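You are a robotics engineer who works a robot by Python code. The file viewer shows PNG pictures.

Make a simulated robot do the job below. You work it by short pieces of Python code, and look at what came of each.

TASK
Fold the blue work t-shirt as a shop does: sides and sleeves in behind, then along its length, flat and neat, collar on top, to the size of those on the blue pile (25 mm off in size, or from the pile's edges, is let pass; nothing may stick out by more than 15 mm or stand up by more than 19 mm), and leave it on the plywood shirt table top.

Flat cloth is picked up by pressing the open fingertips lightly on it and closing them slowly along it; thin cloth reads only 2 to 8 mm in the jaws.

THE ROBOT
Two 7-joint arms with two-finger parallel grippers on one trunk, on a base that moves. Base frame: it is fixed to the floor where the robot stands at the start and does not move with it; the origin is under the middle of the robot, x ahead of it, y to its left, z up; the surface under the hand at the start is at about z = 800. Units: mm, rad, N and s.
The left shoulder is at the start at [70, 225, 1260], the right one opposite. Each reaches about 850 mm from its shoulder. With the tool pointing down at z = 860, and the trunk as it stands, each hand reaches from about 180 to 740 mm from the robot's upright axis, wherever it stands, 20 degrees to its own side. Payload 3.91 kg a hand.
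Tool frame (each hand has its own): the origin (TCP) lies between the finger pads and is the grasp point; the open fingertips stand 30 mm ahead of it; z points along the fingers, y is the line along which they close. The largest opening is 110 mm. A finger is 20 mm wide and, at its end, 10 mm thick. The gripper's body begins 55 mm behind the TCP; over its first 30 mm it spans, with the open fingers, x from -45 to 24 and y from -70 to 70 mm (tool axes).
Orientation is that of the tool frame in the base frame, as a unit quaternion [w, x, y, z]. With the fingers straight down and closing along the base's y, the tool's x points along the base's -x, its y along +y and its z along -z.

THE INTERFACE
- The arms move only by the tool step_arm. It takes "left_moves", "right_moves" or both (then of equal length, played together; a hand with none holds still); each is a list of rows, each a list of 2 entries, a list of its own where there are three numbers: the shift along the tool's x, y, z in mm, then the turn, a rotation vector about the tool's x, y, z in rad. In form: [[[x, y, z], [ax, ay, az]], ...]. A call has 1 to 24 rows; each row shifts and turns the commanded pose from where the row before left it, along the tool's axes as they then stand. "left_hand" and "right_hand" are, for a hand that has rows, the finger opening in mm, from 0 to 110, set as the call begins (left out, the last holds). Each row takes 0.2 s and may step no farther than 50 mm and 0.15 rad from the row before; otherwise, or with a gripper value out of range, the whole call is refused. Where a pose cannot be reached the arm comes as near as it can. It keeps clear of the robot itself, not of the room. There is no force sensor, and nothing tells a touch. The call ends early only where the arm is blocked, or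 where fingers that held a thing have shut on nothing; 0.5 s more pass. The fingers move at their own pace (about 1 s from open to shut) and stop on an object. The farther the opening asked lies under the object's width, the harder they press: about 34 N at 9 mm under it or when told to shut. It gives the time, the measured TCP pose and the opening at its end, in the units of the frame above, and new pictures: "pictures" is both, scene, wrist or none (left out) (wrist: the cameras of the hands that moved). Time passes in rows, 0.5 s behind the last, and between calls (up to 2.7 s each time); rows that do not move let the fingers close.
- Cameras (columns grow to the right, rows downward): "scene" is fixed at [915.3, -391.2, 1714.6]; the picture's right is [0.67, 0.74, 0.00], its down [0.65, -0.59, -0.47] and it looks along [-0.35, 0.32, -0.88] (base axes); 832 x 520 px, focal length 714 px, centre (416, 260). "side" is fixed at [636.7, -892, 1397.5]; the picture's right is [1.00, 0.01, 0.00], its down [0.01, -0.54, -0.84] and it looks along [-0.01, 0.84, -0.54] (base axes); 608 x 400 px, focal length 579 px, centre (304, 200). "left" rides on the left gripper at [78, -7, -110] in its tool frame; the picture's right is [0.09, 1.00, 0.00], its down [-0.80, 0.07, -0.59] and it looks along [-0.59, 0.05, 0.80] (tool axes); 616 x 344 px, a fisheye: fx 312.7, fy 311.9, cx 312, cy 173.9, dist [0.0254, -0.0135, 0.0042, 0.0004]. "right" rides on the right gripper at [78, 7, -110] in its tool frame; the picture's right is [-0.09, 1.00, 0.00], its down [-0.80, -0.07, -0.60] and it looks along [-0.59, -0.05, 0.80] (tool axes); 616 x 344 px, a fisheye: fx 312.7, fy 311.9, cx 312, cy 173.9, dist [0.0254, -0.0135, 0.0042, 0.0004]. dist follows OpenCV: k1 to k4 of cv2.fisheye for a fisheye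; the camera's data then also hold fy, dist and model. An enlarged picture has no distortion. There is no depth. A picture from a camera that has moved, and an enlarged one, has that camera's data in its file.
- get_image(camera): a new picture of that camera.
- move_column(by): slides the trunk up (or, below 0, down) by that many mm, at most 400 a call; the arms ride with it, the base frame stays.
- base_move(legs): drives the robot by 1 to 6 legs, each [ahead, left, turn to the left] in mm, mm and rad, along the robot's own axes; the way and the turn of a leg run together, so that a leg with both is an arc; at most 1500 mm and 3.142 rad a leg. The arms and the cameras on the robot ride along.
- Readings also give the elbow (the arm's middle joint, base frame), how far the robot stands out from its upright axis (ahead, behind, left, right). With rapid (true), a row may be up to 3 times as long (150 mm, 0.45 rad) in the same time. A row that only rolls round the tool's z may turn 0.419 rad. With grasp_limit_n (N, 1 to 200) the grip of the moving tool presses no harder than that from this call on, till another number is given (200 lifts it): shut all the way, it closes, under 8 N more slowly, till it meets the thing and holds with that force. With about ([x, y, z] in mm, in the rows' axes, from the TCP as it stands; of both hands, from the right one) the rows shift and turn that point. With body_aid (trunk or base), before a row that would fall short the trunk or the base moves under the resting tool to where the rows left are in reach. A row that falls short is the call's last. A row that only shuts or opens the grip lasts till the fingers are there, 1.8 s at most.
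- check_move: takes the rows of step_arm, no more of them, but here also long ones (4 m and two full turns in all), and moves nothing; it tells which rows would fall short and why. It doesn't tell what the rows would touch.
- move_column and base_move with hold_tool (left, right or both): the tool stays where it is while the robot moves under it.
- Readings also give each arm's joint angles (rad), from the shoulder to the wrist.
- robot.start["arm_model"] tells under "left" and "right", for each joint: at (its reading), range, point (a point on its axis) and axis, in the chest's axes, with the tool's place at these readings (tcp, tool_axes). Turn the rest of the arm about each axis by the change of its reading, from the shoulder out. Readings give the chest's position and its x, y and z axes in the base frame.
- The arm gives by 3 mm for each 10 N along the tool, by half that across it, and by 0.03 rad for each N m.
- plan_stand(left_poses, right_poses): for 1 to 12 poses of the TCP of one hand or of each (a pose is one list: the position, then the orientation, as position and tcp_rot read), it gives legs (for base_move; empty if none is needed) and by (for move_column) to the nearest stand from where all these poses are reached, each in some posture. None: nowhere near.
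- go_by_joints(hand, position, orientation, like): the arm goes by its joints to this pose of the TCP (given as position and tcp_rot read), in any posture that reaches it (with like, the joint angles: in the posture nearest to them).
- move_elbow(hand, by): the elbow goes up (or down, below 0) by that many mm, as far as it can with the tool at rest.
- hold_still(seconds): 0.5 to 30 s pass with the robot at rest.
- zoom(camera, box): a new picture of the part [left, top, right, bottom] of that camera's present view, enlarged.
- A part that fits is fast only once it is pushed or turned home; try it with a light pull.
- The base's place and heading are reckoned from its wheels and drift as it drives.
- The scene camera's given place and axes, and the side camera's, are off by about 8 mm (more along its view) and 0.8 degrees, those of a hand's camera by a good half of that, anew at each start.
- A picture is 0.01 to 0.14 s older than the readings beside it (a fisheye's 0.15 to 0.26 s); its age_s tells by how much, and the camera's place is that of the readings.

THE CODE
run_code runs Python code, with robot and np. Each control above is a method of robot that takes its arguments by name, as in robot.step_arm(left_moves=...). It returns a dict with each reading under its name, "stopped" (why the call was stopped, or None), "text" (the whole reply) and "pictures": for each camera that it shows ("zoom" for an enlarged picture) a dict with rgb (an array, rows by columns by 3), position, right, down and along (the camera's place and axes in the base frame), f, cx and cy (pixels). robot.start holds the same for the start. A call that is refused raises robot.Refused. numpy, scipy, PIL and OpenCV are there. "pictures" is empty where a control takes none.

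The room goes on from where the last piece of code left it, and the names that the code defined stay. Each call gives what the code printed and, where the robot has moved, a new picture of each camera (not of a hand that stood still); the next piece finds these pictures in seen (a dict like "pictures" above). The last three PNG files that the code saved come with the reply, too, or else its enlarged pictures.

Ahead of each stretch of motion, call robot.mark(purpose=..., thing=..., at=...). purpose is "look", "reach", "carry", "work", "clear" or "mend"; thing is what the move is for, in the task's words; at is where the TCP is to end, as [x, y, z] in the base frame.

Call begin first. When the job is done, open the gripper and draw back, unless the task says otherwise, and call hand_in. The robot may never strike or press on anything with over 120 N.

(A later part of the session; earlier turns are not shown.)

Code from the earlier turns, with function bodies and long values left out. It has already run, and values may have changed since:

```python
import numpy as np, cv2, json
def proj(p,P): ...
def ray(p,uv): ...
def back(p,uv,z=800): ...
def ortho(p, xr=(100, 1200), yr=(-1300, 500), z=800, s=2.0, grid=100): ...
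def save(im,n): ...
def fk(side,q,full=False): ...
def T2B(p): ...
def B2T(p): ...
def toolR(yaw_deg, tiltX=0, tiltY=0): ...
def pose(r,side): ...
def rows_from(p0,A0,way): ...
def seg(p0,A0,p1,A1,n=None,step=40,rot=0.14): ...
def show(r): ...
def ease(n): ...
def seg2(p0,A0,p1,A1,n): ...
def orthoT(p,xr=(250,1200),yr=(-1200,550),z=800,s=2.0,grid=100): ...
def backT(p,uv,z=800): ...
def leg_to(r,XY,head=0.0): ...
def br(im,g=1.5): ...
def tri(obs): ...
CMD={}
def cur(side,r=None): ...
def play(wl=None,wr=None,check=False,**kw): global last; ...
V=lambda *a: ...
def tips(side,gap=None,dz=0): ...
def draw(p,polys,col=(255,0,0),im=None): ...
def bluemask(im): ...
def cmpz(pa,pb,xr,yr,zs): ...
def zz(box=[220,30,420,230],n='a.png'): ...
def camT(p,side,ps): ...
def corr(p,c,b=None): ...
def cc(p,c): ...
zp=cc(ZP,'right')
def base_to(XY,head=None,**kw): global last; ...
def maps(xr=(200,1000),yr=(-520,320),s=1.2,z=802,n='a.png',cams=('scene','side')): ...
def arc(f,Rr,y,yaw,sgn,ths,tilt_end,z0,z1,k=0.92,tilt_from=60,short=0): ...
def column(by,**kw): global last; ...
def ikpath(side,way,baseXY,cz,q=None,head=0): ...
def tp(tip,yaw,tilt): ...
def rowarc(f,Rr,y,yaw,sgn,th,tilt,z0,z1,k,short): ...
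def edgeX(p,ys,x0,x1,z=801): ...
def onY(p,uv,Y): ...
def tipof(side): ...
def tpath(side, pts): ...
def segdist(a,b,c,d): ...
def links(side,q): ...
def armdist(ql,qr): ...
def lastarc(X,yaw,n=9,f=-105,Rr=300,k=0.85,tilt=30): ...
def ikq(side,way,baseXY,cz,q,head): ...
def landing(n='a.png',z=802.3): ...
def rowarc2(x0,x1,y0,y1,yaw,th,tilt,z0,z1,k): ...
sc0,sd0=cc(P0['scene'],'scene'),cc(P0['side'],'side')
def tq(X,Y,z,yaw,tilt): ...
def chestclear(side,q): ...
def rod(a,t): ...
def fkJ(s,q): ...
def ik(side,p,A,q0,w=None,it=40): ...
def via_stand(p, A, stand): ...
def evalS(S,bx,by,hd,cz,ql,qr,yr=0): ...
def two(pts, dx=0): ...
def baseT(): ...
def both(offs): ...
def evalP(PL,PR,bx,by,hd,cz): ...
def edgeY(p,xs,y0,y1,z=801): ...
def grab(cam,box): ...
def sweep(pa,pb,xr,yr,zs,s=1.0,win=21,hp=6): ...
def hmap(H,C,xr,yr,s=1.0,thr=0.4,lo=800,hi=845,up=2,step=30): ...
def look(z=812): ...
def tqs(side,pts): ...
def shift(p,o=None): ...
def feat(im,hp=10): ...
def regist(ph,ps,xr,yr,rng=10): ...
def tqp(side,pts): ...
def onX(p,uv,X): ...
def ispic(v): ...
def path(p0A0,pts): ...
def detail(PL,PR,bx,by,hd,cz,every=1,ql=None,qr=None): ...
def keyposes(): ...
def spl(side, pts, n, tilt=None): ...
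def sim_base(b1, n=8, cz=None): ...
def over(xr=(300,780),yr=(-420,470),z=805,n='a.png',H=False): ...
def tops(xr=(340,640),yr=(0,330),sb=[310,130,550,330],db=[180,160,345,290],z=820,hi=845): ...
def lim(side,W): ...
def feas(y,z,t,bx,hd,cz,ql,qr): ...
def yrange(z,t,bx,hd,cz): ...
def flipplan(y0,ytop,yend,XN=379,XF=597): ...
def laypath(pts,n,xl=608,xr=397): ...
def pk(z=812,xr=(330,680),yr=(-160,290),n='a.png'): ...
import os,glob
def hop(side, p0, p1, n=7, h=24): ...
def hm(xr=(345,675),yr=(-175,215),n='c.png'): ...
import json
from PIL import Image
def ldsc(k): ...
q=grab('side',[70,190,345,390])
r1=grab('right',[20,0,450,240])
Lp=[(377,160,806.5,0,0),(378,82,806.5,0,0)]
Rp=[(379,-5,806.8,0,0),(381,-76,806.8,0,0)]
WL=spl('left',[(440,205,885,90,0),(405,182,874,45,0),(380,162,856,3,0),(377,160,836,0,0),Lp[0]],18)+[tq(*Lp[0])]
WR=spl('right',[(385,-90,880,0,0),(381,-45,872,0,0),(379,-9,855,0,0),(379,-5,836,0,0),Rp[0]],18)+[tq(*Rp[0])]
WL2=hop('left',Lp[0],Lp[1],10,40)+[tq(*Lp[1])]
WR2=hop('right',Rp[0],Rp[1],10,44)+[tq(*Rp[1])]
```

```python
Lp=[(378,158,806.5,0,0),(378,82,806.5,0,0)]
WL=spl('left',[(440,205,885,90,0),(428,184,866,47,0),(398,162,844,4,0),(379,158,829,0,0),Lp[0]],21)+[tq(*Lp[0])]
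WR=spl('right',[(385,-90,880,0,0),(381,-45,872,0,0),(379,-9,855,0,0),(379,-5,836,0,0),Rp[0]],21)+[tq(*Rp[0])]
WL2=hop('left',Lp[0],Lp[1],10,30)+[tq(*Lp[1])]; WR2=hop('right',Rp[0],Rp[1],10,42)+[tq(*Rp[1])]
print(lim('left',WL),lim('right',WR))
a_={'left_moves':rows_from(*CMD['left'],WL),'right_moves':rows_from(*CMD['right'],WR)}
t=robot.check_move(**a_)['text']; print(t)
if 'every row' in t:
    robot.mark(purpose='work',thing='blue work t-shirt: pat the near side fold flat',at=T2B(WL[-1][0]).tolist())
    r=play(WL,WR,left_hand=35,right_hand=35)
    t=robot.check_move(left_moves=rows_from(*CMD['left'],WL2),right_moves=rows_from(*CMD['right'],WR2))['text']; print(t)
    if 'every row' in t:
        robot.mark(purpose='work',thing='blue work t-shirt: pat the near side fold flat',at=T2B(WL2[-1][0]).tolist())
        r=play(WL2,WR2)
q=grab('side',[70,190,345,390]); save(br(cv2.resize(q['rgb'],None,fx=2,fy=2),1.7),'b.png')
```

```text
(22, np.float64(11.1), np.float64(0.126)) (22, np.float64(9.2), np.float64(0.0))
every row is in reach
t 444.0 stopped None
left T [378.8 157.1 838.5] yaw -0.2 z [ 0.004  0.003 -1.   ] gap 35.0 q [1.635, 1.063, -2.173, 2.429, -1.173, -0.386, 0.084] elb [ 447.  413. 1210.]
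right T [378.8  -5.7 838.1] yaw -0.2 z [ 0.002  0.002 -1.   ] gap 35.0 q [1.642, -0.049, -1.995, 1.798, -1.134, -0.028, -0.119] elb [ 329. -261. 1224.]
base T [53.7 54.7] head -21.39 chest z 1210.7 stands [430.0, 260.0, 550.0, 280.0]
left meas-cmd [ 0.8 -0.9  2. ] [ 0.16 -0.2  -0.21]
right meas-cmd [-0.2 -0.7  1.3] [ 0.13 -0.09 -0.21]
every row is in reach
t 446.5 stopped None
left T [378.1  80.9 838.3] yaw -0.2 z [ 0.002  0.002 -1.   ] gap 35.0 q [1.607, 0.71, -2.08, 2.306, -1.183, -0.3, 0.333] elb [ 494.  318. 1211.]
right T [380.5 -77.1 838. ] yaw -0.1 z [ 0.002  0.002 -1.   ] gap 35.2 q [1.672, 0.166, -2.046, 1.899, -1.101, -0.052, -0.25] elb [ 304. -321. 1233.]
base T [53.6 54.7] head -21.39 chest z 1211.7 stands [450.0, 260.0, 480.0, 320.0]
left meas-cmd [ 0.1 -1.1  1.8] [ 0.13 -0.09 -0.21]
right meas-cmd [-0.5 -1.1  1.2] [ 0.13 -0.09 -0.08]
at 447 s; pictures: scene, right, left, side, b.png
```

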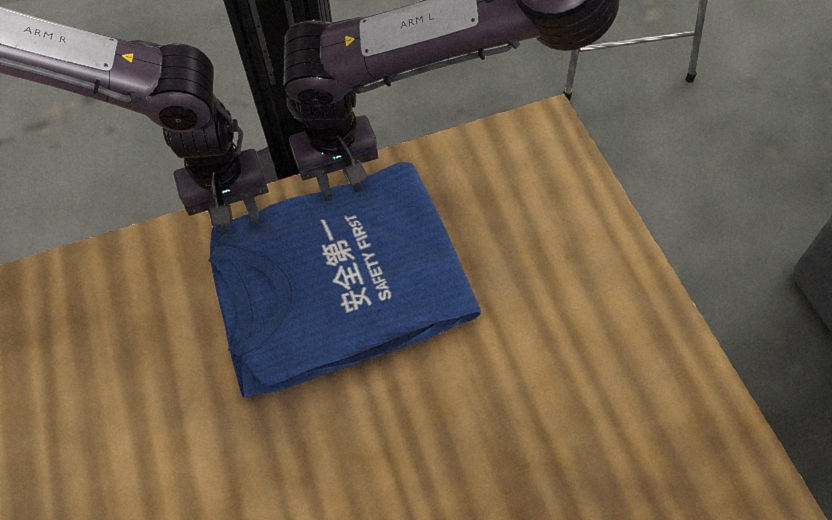

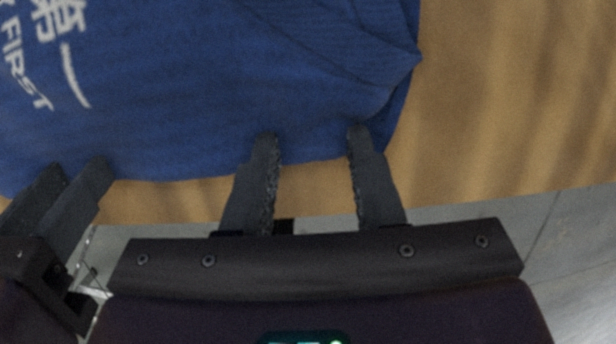

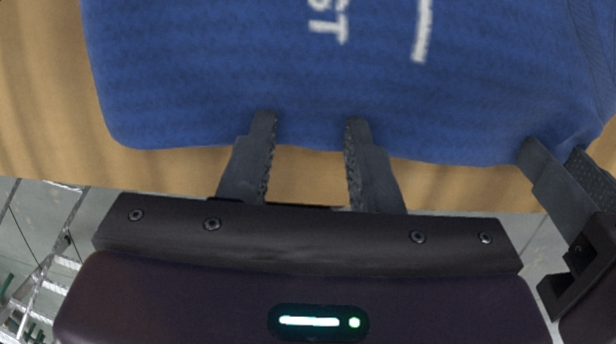

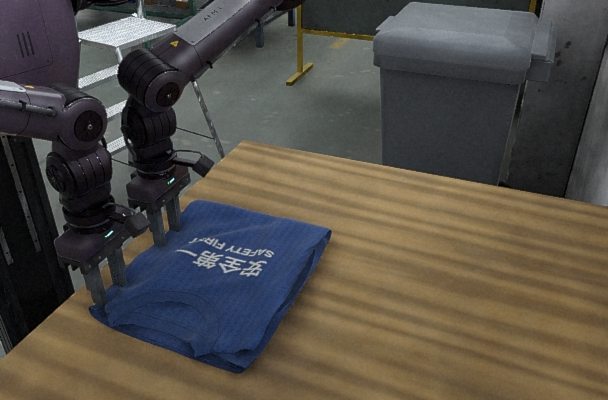

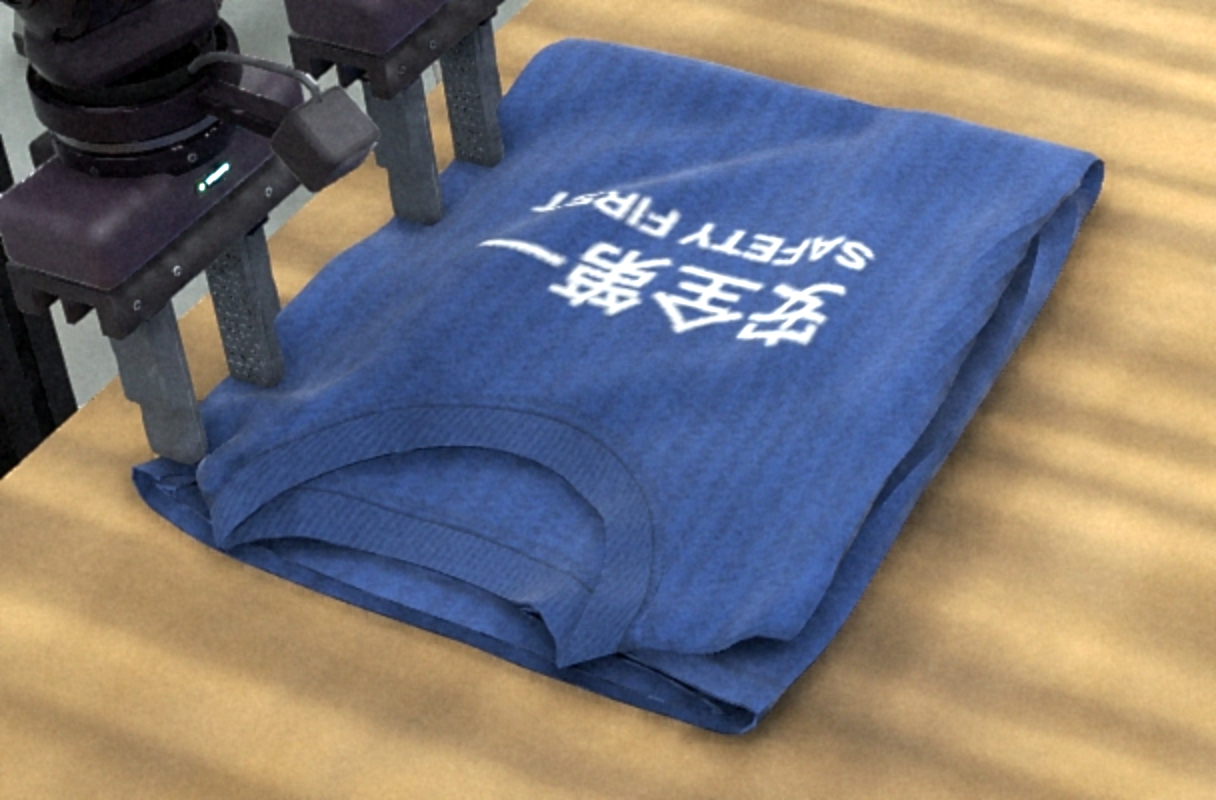

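```python
Lp=[(378,82,806.5,0,0),(639,145,806.3,0,0),(640,55,806.3,0,0)]
Rp=[(381,-76,806.8,0,0),(426,-62,808.5,0,0),(430,24,810.5,0,0)]
WL=spl('left',[Lp[0],(379,83,828,0,0),(420,96,850,0,0),(600,138,858,0,0),(639,145,838,0,0),Lp[1]],17)+[tq(*Lp[1])]
WR=spl('right',[Rp[0],(381,-76,836,0,0),(403,-69,848,0,0),(426,-62,836,0,0),Rp[1]],17)+[tq(*Rp[1])]
WL2=hop('left',Lp[1],Lp[2],10,42)+[tq(*Lp[2])]; WR2=hop('right',Rp[1],Rp[2],10,34)+[tq(*Rp[2])]
print(lim('left',WL),lim('right',WR),evalP(WL+WL2,WR+WR2,53.6,54.6,-21.4,1210))
def go(WL,WR,purpose,thing,**kw):
    a={}
    if WL is not None: a['left_moves']=rows_from(*CMD['left'],WL)
    if WR is not None: a['right_moves']=rows_from(*CMD['right'],WR)
    t=robot.check_move(**a)['text']
    if 'every row' not in t: print(t); return False
    robot.mark(purpose=purpose,thing=thing,at=T2B((WL or WR)[-1][0]).tolist()); play(WL,WR,**kw); return True
ok=go(WL,WR,'work','blue work t-shirt: pat the far side fold and the sleeve ridge flat')
if ok: ok=go(WL2,WR2,'work','blue work t-shirt: pat the far side fold and the sleeve ridge flat')
q=grab('side',[70,190,345,390]); save(br(cv2.resize(q['rgb'],None,fx=2,fy=2),1.7),'b.png')
l1=grab('left',[40,0,580,240]); save(br(orthoT(l1,(560,690),(-160,230),812,0.3,10),1.8),'a.png')
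```

```text
(18, np.float64(25.1), np.float64(0.0)) (18, np.float64(9.8), np.float64(0.0)) (0, 0, 128, 161)
t 450.4 stopped None
left T [639.6 143.3 838. ] yaw -0.1 z [-0.     0.002 -1.   ] gap 34.8 q [1.679, 0.834, -2.094, 1.536, -1.131, 0.084, -0.492] elb [ 481.  353. 1224.]
right T [425.7 -62.6 840.1] yaw -0.1 z [ 0.002  0.002 -1.   ] gap 35.2 q [1.665, 0.08, -2.021, 1.719, -1.115, 0.024, -0.321] elb [ 315. -298. 1230.]
base T [53.7 54.6] head -21.39 chest z 1210.6 stands [600.0, 260.0, 520.0, 300.0]
left meas-cmd [ 0.6 -1.7  1.7] [ 0.11  0.02 -0.08]
right meas-cmd [-0.3 -0.6  1.6] [ 0.13 -0.09 -0.08]
t 453.1 stopped None
left T [641.1  53.1 838.1] yaw -0.1 z [ 0.002  0.    -1.   ] gap 35.0 q [1.632, 0.583, -2.039, 1.391, -1.15, 0.12, -0.372] elb [ 502.  280. 1217.]
right T [429.1  23.2 840.7] yaw -0.1 z [-0.     0.002 -1.   ] gap 35.0 q [1.635, -0.176, -1.981, 1.553, -1.148, 0.066, -0.215] elb [ 337. -224. 1222.]
base T [53.6 54.7] head -21.39 chest z 1210.4 stands [640.0, 260.0, 460.0, 290.0]
left meas-cmd [ 1.1 -1.9  1.8] [ 0.02 -0.11 -0.08]
right meas-cmd [-0.9 -0.8  0.2] [ 0.11  0.02 -0.08]
at 453 s; pictures: scene, right, left, side, b.png, a.png
```

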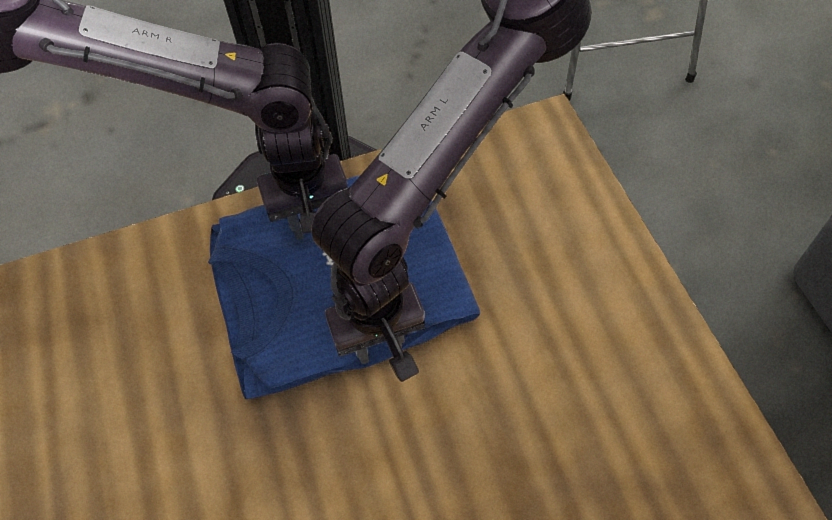

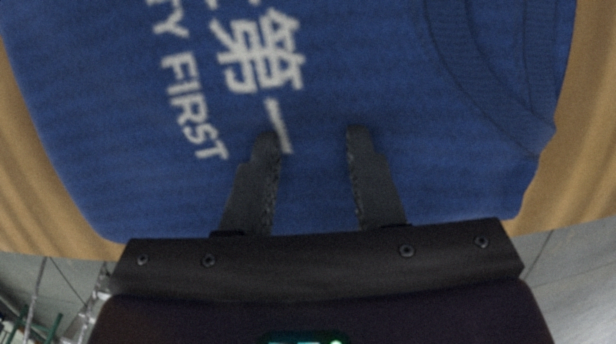

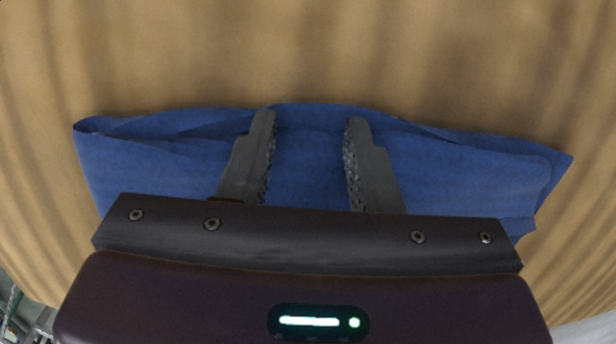

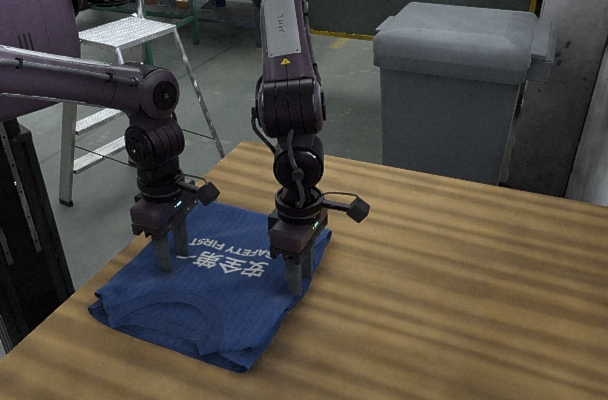

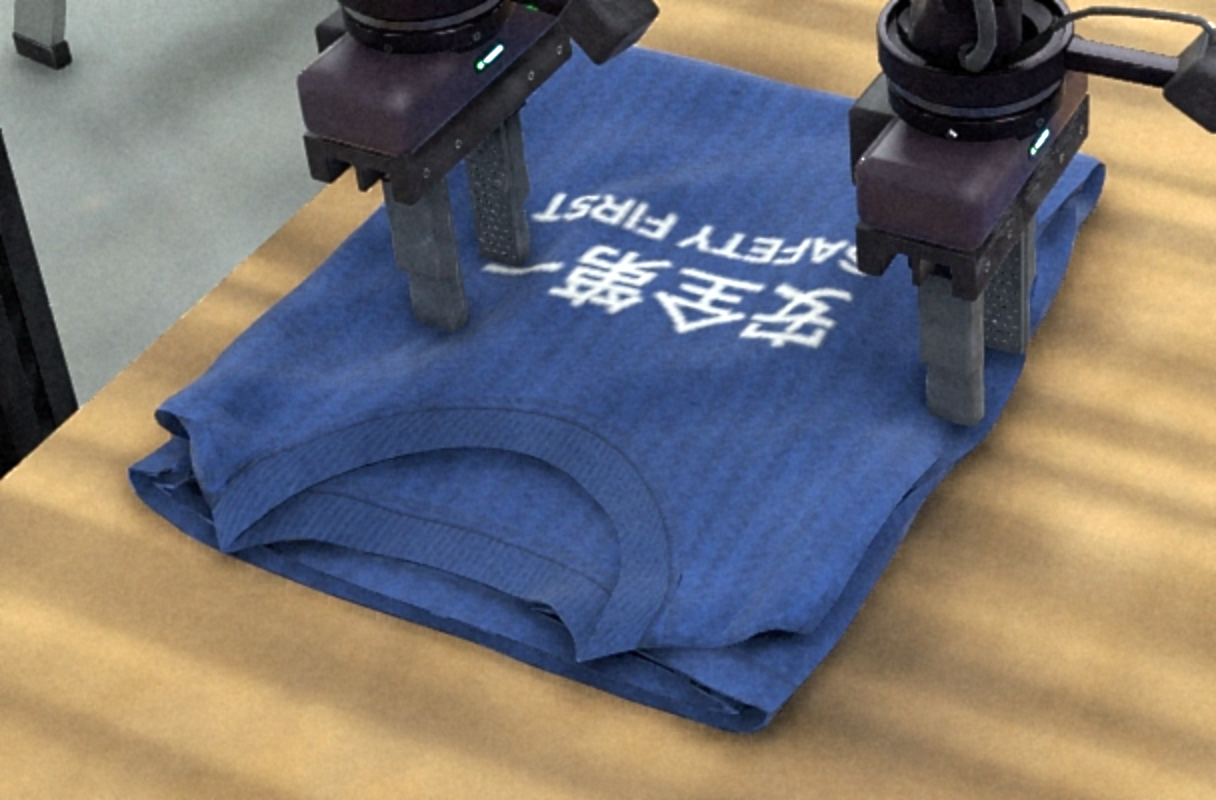

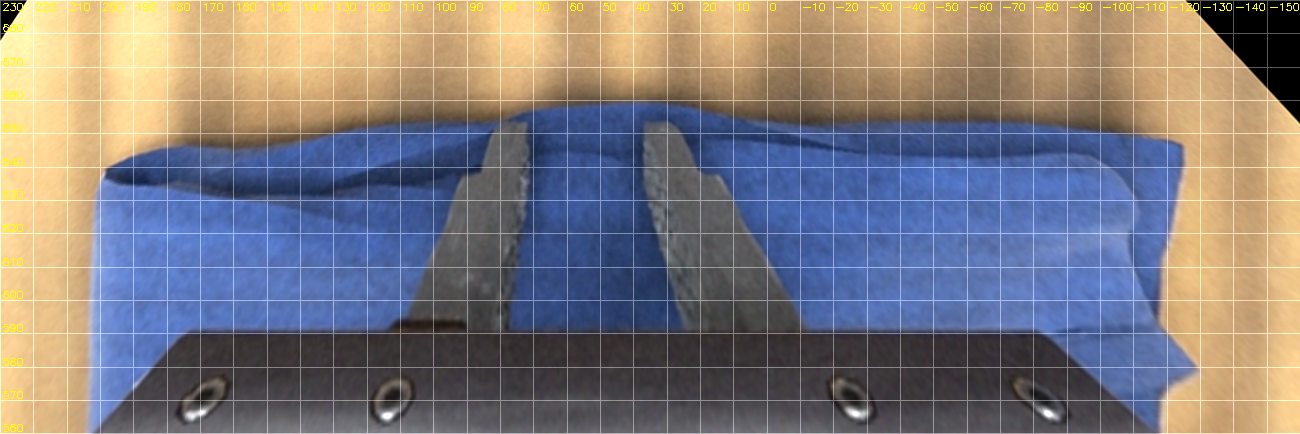

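```python
Lp=[(640,55,806.3,0,0),(640,-38,806.3,0,0)]
Rp=[(430,24,810.5,0,0),(399,-80,806.5,0,0)]
WL=hop('left',Lp[0],Lp[1],11,40)+[tq(*Lp[1])]; WR=hop('right',Rp[0],Rp[1],11,38)+[tq(*Rp[1])]
print(lim('left',WL),lim('right',WR),evalP(WL,WR,53.6,54.6,-21.4,1210))
ok=go(WL,WR,'work','blue work t-shirt: pat the far side fold and the near shoulder flat')
WL=spl('left',[Lp[1],(640,-38,835,0,0),(620,20,872,0,0),(520,170,890,0,0),(470,215,892,0,0)],14)
WR=spl('right',[Rp[1],(399,-80,835,0,0),(392,-90,865,0,0),(380,-110,885,0,0)],14)
ok=go(WL,WR,'clear','blue work t-shirt')
a,b,H,C=hm(yr=(-175,225))
q=grab('side',[70,190,345,390]); save(br(cv2.resize(q['rgb'],None,fx=2,fy=2),1.7),'b.png')
```

```text
(12, np.float64(22.8), np.float64(0.0)) (12, np.float64(25.2), np.float64(0.0)) (0, 0, 128, 222)
t 456.1 stopped None
left T [640.7 -39.8 838. ] yaw -0.1 z [-0.001  0.004 -1.   ] gap 34.8 q [1.59, 0.29, -2.026, 1.133, -1.168, 0.199, -0.316] elb [ 502.  192. 1209.]
right T [398.5 -81.  838.6] yaw -0.1 z [ 0.001  0.004 -1.   ] gap 35.0 q [1.672, 0.159, -2.044, 1.838, -1.101, -0.024, -0.295] elb [ 305. -320. 1234.]
base T [53.6 54.7] head -21.39 chest z 1212.4 stands [670.0, 260.0, 380.0, 320.0]
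left meas-cmd [ 0.7 -1.8  1.7] [ 0.23  0.04 -0.08]
right meas-cmd [-0.5 -1.   2.1] [ 0.25 -0.07 -0.08]
t 459.3 stopped None
left T [469.8 213.6 921.3] yaw -0.1 z [ 0.002  0.    -1.   ] gap 35.0 q [1.983, 1.386, -2.108, 2.337, -1.422, -0.042, -0.265] elb [ 378.  482. 1230.]
right T [ 379.1 -110.3  914.8] yaw -0.1 z [-0.     0.002 -1.   ] gap 35.0 q [1.829, 0.33, -1.934, 2.046, -1.213, 0.091, -0.258] elb [ 272. -360. 1278.]
base T [53.6 54.6] head -21.39 chest z 1210.3 stands [460.0, 260.0, 590.0, 370.0]
left meas-cmd [-0.2 -1.4 -0.7] [ 0.02 -0.11 -0.08]
right meas-cmd [-0.9 -0.3 -0.2] [ 0.11  0.02 -0.08]
at 459 s; pictures: scene, right, left, side, c.png, b.png
```

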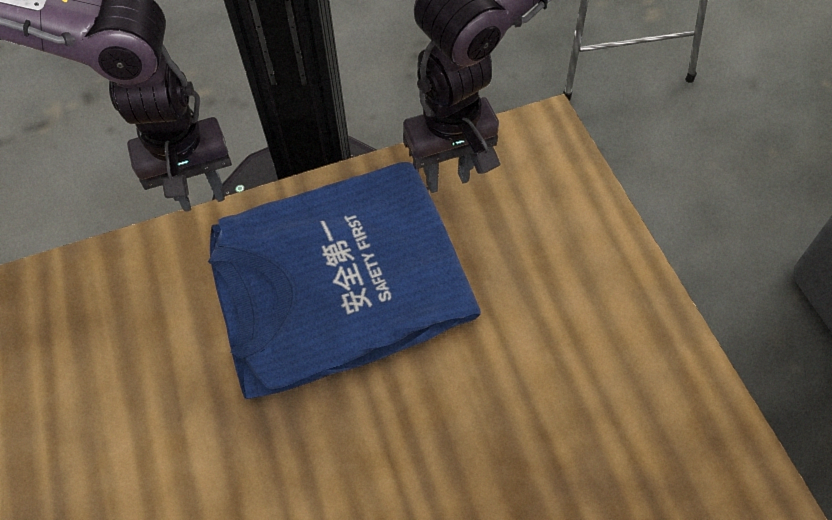

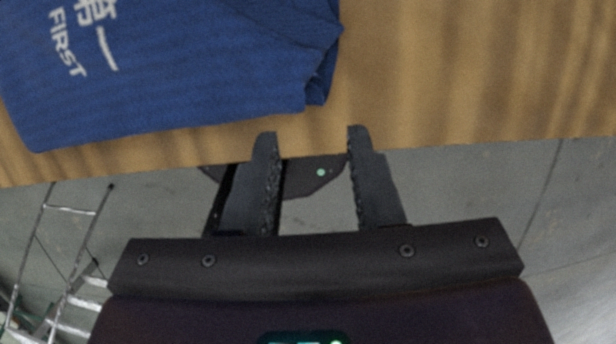

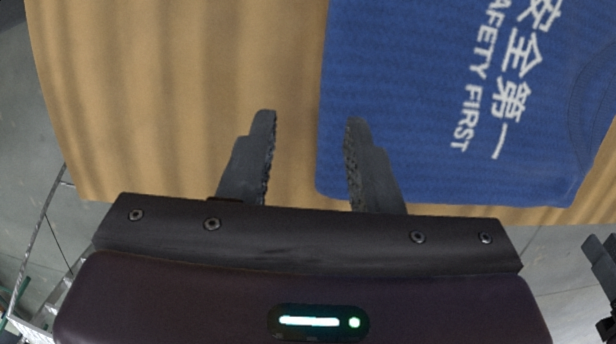

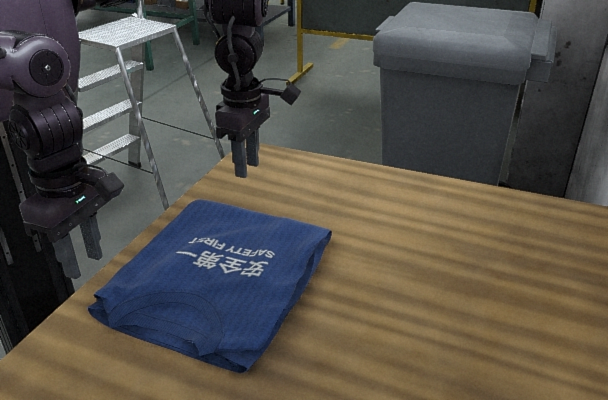

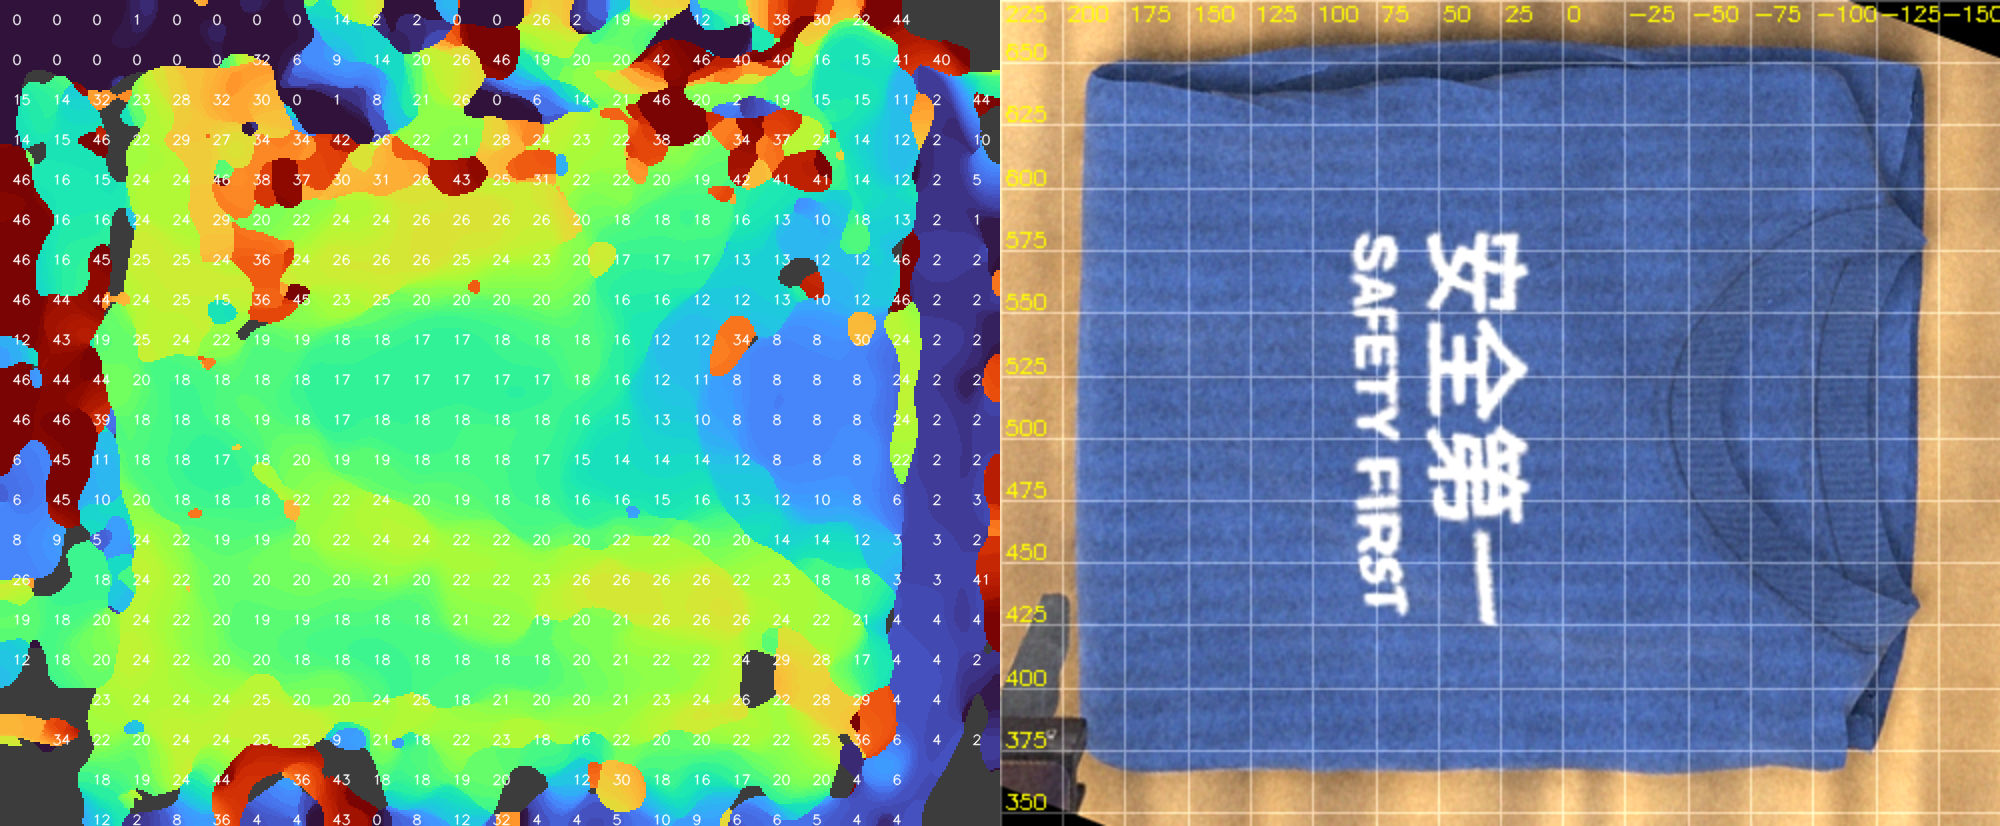

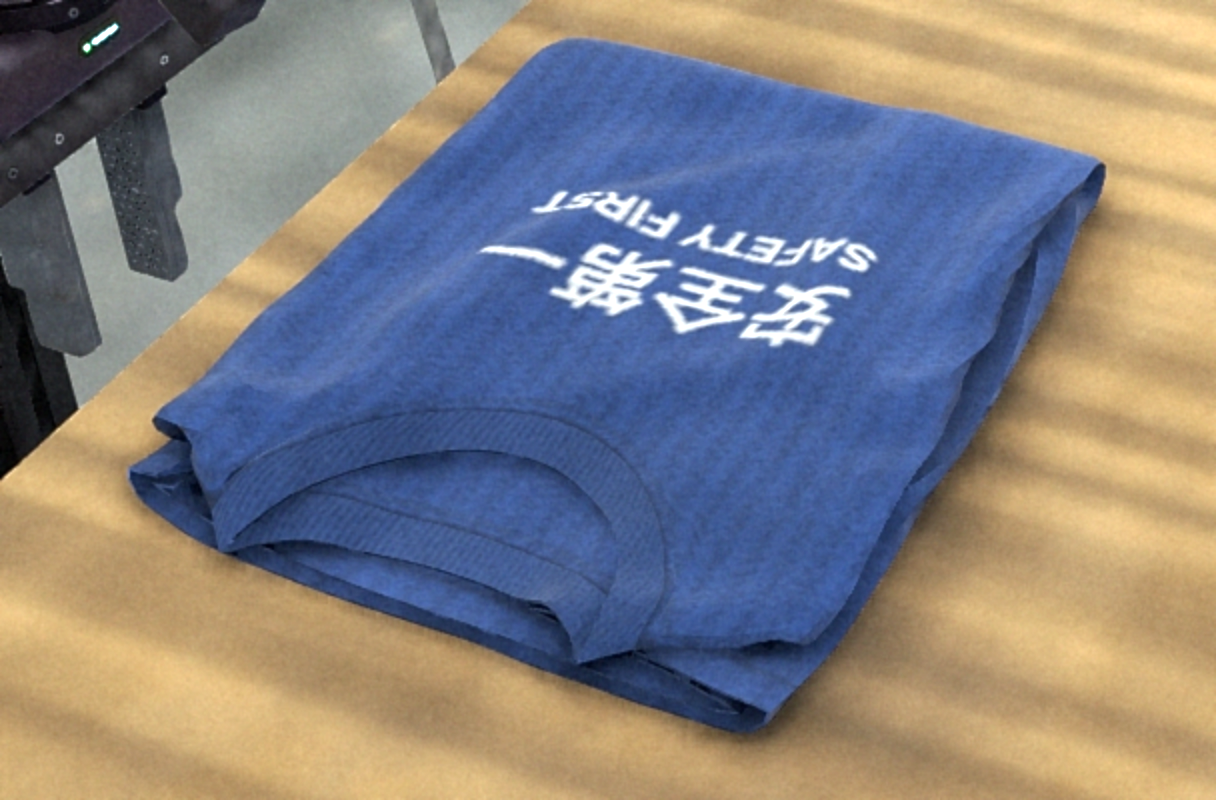

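```python
print(tipof('left'), tipof('right'))
cands=[]
for f in sorted(glob.glob('pics/*.json')):
    j=json.load(open(f)); nm=os.path.basename(f)[:-5]
    if 'scene' in nm or 'side' in nm or 'position' not in j: continue
    P=B2T(np.array(j['position'],float))
    if P[1]<-330 and P[2]<1300 : cands.append((nm,P.round(0).tolist(),B2T(np.array(j['along'],float)).round(2).tolist(),round(j['f'])))
for c_ in cands:
    if c_[2][1]<-0.3 or c_[2][0]>0.3: print(c_)
save(np.vstack([br(orthoT(zp,(530,640),(-1080,-640),z,0.3,20),1.9) for z in (803,820,838)]),'a.png')
```

```text
[470. 215. 892.] [ 380. -110.  885.]
('014_right', [442.0, -533.0, 1177.0], [0.59, -0.04, -0.81], 313)
('016_right', [442.0, -533.0, 1177.0], [0.59, -0.04, -0.81], 313)
('017_zoom', [442.0, -533.0, 1177.0], [0.59, -0.04, -0.81], 502)
('018_zoom', [442.0, -533.0, 1177.0], [0.59, -0.04, -0.81], 1594)
('019_zoom', [442.0, -533.0, 1177.0], [0.59, -0.04, -0.81], 723)
('021_zoom', [442.0, -533.0, 1177.0], [0.59, -0.04, -0.81], 1574)
('108_right', [596.0, -520.0, 975.0], [0.38, 0.6, -0.71], 313)
('115_zoom', [544.0, -520.0, 929.0], [0.52, 0.59, -0.62], 590)
('116_right', [544.0, -520.0, 929.0], [0.52, 0.59, -0.62], 313)
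('241_right', [459.0, -438.0, 1005.0], [-0.05, -0.59, -0.8], 313)
('246_zoom', [459.0, -438.0, 1005.0], [-0.05, -0.59, -0.8], 291)
('247_right', [459.0, -438.0, 1005.0], [-0.05, -0.59, -0.8], 313)
('250_zoom', [459.0, -439.0, 1005.0], [-0.05, -0.59, -0.81], 320)
('252_right', [459.0, -439.0, 1005.0], [-0.05, -0.59, -0.81], 313)
('255_right', [459.0, -439.0, 1005.0], [-0.05, -0.59, -0.81], 313)
('260_zoom', [459.0, -439.0, 1005.0], [-0.05, -0.59, -0.81], 754)
('264_zoom', [459.0, -439.0, 1005.0], [-0.05, -0.59, -0.81], 418)
at 459 s; pictures: a.png
```

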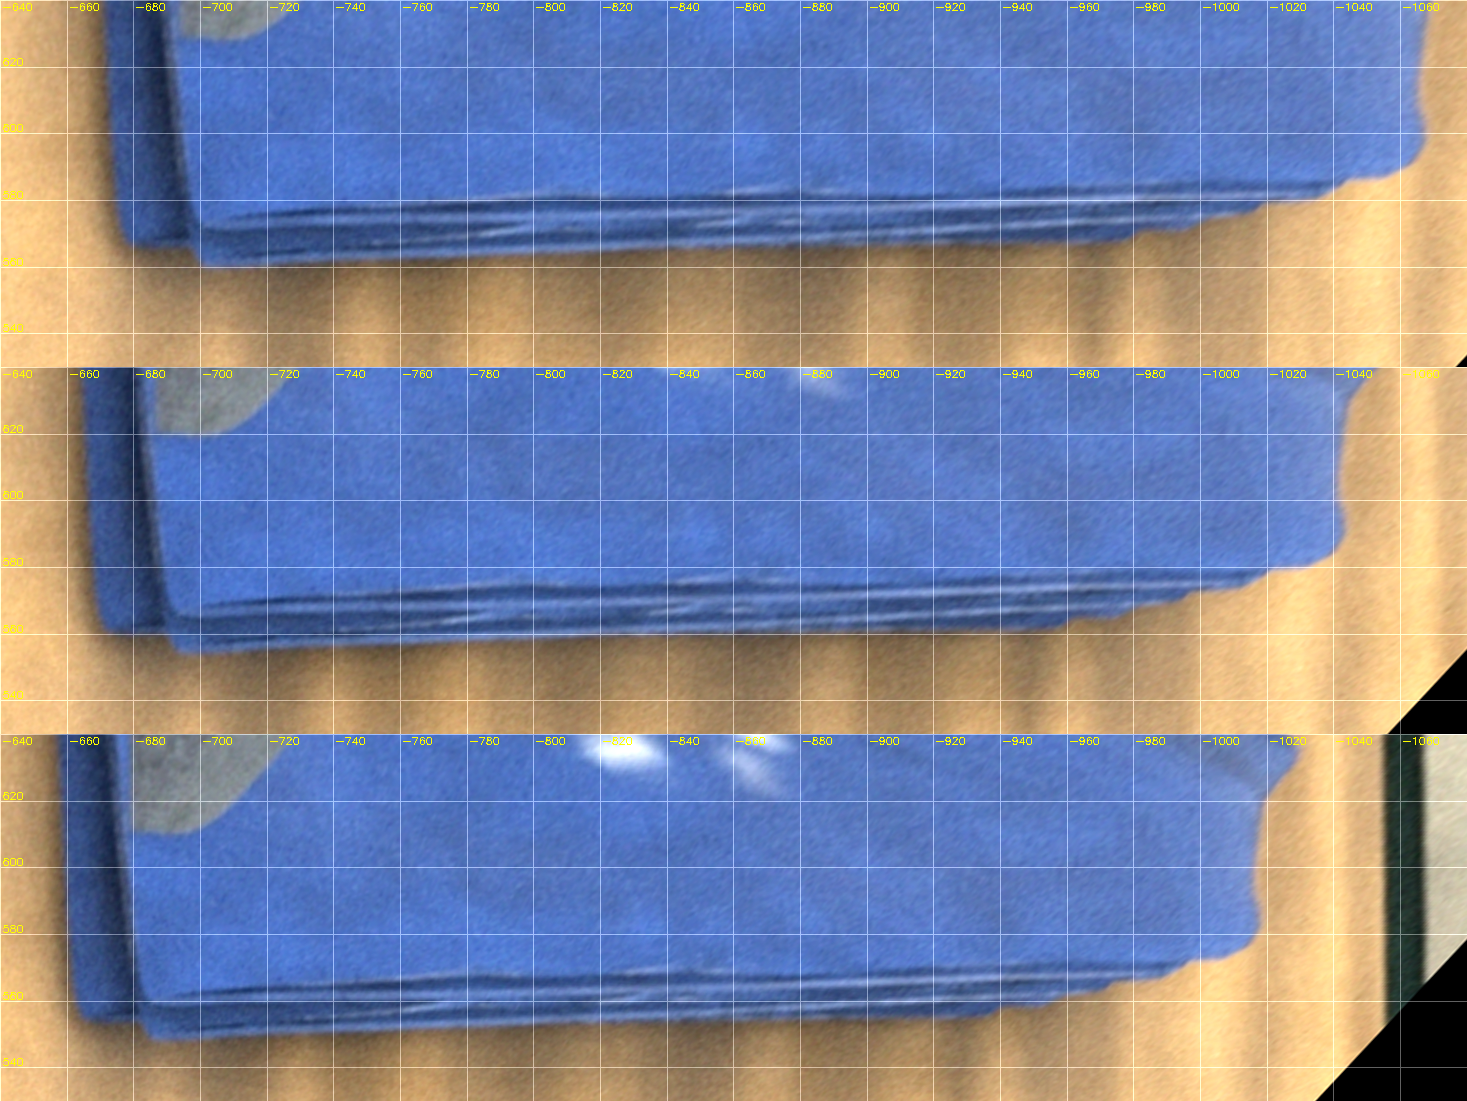

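```python
def ld(nm):
    j=json.load(open(f'pics/{nm}.json')); p={k:(np.array(v,float) if isinstance(v,list) else v) for k,v in j.items()}
    p['rgb']=np.array(Image.open(f'pics/{nm}.png').convert('RGB')); return p
corn=T2B(np.array([[570,-685,835],[850,-675,835],[580,-1010,835],[860,-1000,835.]])) if False else np.array([T2B(V(*k)) for k in [(570,-685,835),(850,-675,835),(580,-1010,835),(860,-1000,835)]])
good=[]
for f in sorted(glob.glob('pics/*_right.json')+glob.glob('pics/*_left.json')):
    nm=os.path.basename(f)[:-5]; j=json.load(open(f)); p={k:(np.array(v,float) if isinstance(v,list) else v) for k,v in j.items()}
    if 'position' not in p: continue
    uv=proj(p,corn); ins=(uv[:,0]>0)&(uv[:,0]<616)&(uv[:,1]>0)&(uv[:,1]<344)
    free=ins&((uv[:,1]<195)|(uv[:,0]<70)|(uv[:,0]>560))
    P=B2T(p['position'])
    if free.sum()>=1 and P[1]<-150: good.append((nm,int(free.sum()),P.round(0).tolist()))
seenp=set(); G=[]
for g_ in good:
    key=tuple(np.round(np.array(g_[2])/40).astype(int))
    if key not in seenp: seenp.add(key); G.append(g_)
print(G)
T_=[]
for g_ in G[:15]:
    im=br(ld(g_[0])['rgb'],1.4).copy(); cv2.putText(im,g_[0],(5,20),0,0.7,(255,255,0),2); T_.append(im)
while len(T_)%3: T_.append(T_[0]*0)
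save(np.vstack([np.hstack(T_[i:i+3]) for i in range(0,len(T_),3)]),'a.png')
```

```text
[('000_right', 1, [417.0, -221.0, 1177.0]), ('014_right', 2, [442.0, -533.0, 1177.0]), ('232_right', 1, [460.0, -261.0, 1025.0]), ('270_left', 1, [729.0, -374.0, 1025.0]), ('275_left', 1, [724.0, -376.0, 966.0]), ('281_left', 1, [731.0, -433.0, 996.0])]
at 459 s; pictures: a.png
```

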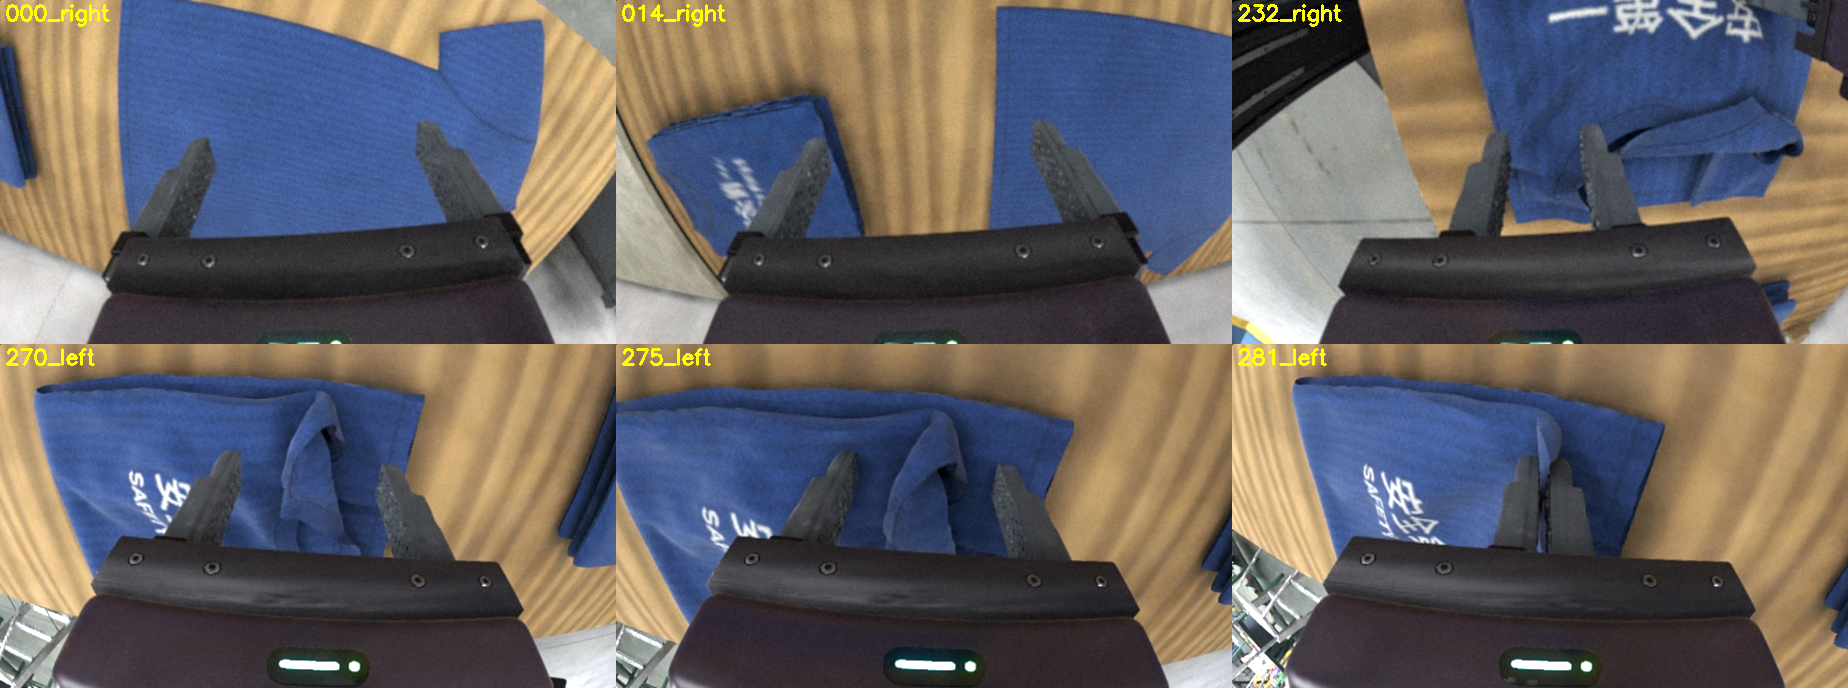

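```python
def virt(p,target,f=1800,n=460):
    t=T2B(V(*target)); al=t-p['position']; al/=np.linalg.norm(al); rt=np.cross(al,[0,0,1.]); rt/=np.linalg.norm(rt); dn=np.cross(al,rt)
    u,v=np.meshgrid(np.arange(n)-n/2,np.arange(n)-n/2); D=al+u[...,None]/f*rt+v[...,None]/f*dn
    uv=proj(p,p['position']+500*D.reshape(-1,3)).reshape(n,n,2).astype(np.float32)
    return dict(rgb=cv2.remap(p['rgb'],uv[...,0],uv[...,1],cv2.INTER_CUBIC),position=p['position'],right=rt,down=dn,along=al,f=f,cx=n/2,cy=n/2)
def gridim(im,st=50):
    im=br(im,1.8).copy()
    for k in range(0,im.shape[0],st):
        cv2.line(im,(k,0),(k,6),(255,255,0)); cv2.line(im,(0,k),(6,k),(255,255,0)); cv2.putText(im,str(k),(k+2,16),0,0.35,(255,255,0)); cv2.putText(im,str(k),(8,k+4),0,0.35,(255,255,0))
    return im
VV={'018':virt(cc(ld('018_zoom'),'right'),(565,-680,820)),'270':virt(cc(ld('270_left'),'left'),(565,-680,820)),'281':virt(cc(ld('281_left'),'left'),(565,-680,820)),'232':virt(cc(ld('232_right'),'right'),(565,-680,820)),
    '241':virt(cc(ld('241_right'),'right'),(780,-680,820),900),'000':virt(cc(ld('000_right'),'right'),(840,-670,820),2200),'000n':virt(cc(ld('000_right'),'right'),(600,-680,820),1500),'246':virt(cc(ld('246_zoom'),'right'),(780,-760,820),700)}
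L_=[gridim(v['rgb']) for v in VV.values()]
save(np.vstack([np.hstack(L_[:4]),np.hstack(L_[4:])]),'a.png')
```

```text
at 459 s; pictures: a.png
```

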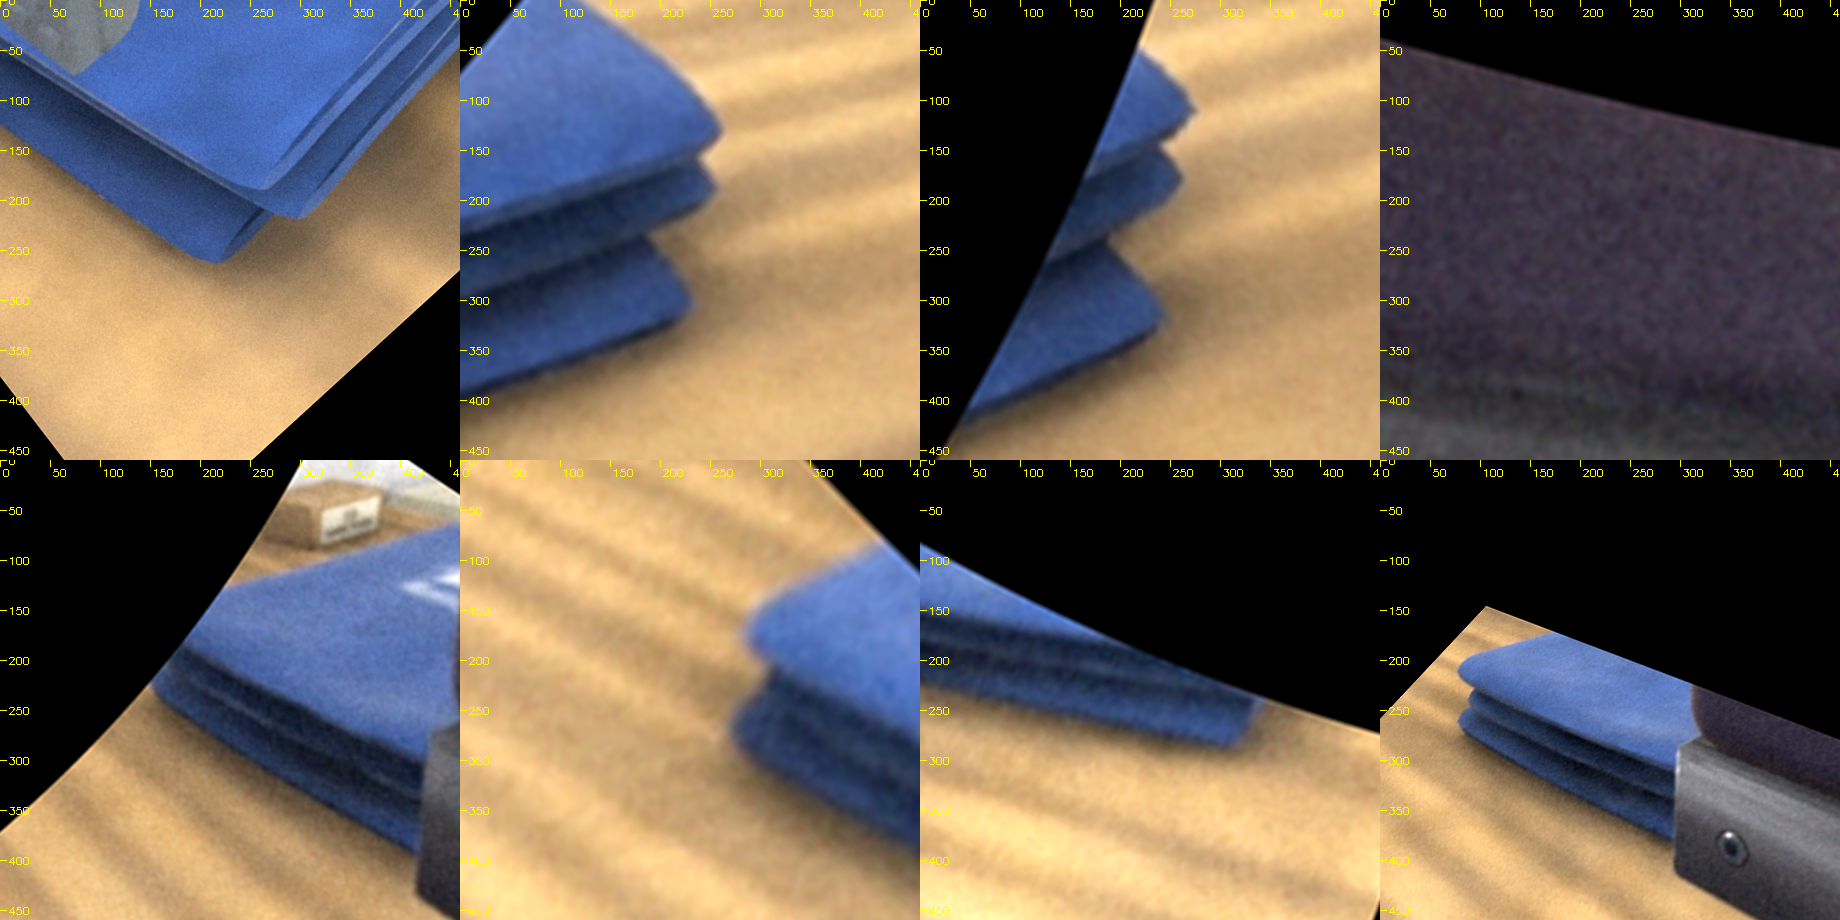

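```python
obs={'bottom':[('018',(217,260)),('270',(229,308)),('281',(243,316))],
     'middle':[('018',(298,215)),('270',(254,188)),('281',(261,180))],
     'top':[('018',(263,188)),('270',(260,132)),('281',(273,110))]}
for k,o in obs.items(): print(k,tri([(VV[n],np.array(uv,float)) for n,uv in o]))
print('far top',tri([(VV['000'],np.array((287,172.))),(VV['246'],np.array((80,210.)))]),'far bottom',tri([(VV['000'],np.array((272,272.))),(VV['246'],np.array((80,262.)))]))
def hit(p,uv,z):
    d=ray(p,np.array(uv,float)); return B2T(p['position']+d*(z-p['position'][2])/d[2]).round(1)
for z in (835,842,850):
    print(z,'near fold',hit(VV['018'],(263,188),z),'far fold',hit(VV['000'],(287,172),z),hit(VV['246'],(80,210),z))
for z in (804,808): print(z,'bottom near',hit(VV['018'],(217,260),z),'bottom far',hit(VV['000'],(272,272),z),hit(VV['246'],(80,262),z))
```

```text
bottom (array([ 566.6, -676.8,  802.7]), array([2.3, 1.2, 2.1]))
middle (array([ 553.4, -689.8,  823.5]), array([2.1, 0.6, 2. ]))
top (array([ 556.7, -681.1,  843.3]), array([2. , 0.9, 1.8]))
far top (array([ 802.1, -653.8,  860. ]), array([2.3, 2.3])) far bottom (array([ 806.4, -652.9,  823.7]), array([1.8, 1.8]))
835 near fold [ 561.2 -686.6  835. ] far fold [ 834.8 -691.5  835. ] [ 855.6 -686.7  835. ]
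842 near fold [ 558.6 -683.5  842. ] far fold [ 826.2 -682.   842. ] [ 839.5 -676.3  842. ]
850 near fold [ 555.6 -680.   850. ] far fold [ 816.4 -671.2  850. ] [ 821.2 -664.5  850. ]
804 bottom near [ 567.7 -678.5  804. ] bottom far [ 830.  -679.6  804. ] [ 840.7 -673.5  804. ]
808 bottom near [ 566.3 -676.9  808. ] bottom far [ 825.6 -674.7  808. ] [ 833.2 -668.7  808. ]
at 459 s; pictures: none, as the robot has not moved
```

```python
def boxfor(cam_p,xr,yr,z=820,m=8):
    P=np.array([T2B(V(x,y,z)) for x in xr for y in yr]); uv=proj(cam_p,P)
    return [int(uv[:,0].min()-m),int(uv[:,1].min()-m),int(uv[:,0].max()+m),int(uv[:,1].max()+m)]
def hloc(xr,yr,s=0.45,win=30,hp=9,up=2):
    a=grab('scene',boxfor(sc0,xr,yr)); b=grab('side',boxfor(sd0,xr,yr))
    H,C=sweep(a,b,xr,yr,np.arange(800,842,0.5),s=s,win=win,hp=hp)
    return a,b,H,C,hmap(H,C,xr,yr,thr=0.3,step=22,up=up,hi=842)
xr,yr=(540,670),(30,210)
a,b,H,C,im=hloc(xr,yr)
save(np.hstack([im,cv2.resize(br(orthoT(a,xr,yr,825,0.45,20),1.8),None,fx=2,fy=2)]),'a.png')
xr2,yr2=(355,485),(-155,25)
a2,b2,H2,C2,im2=hloc(xr2,yr2)
save(np.hstack([im2,cv2.resize(br(orthoT(a2,xr2,yr2,825,0.45,20),1.8),None,fx=2,fy=2)]),'b.png')
save(np.hstack([cv2.resize(br(b['rgb'],1.9),None,fx=1.5,fy=1.5),cv2.resize(br(b2['rgb'],1.9),None,fx=1.5,fy=1.5)]),'c.png')
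```

```text
at 459 s; pictures: a.png, b.png, c.png
```

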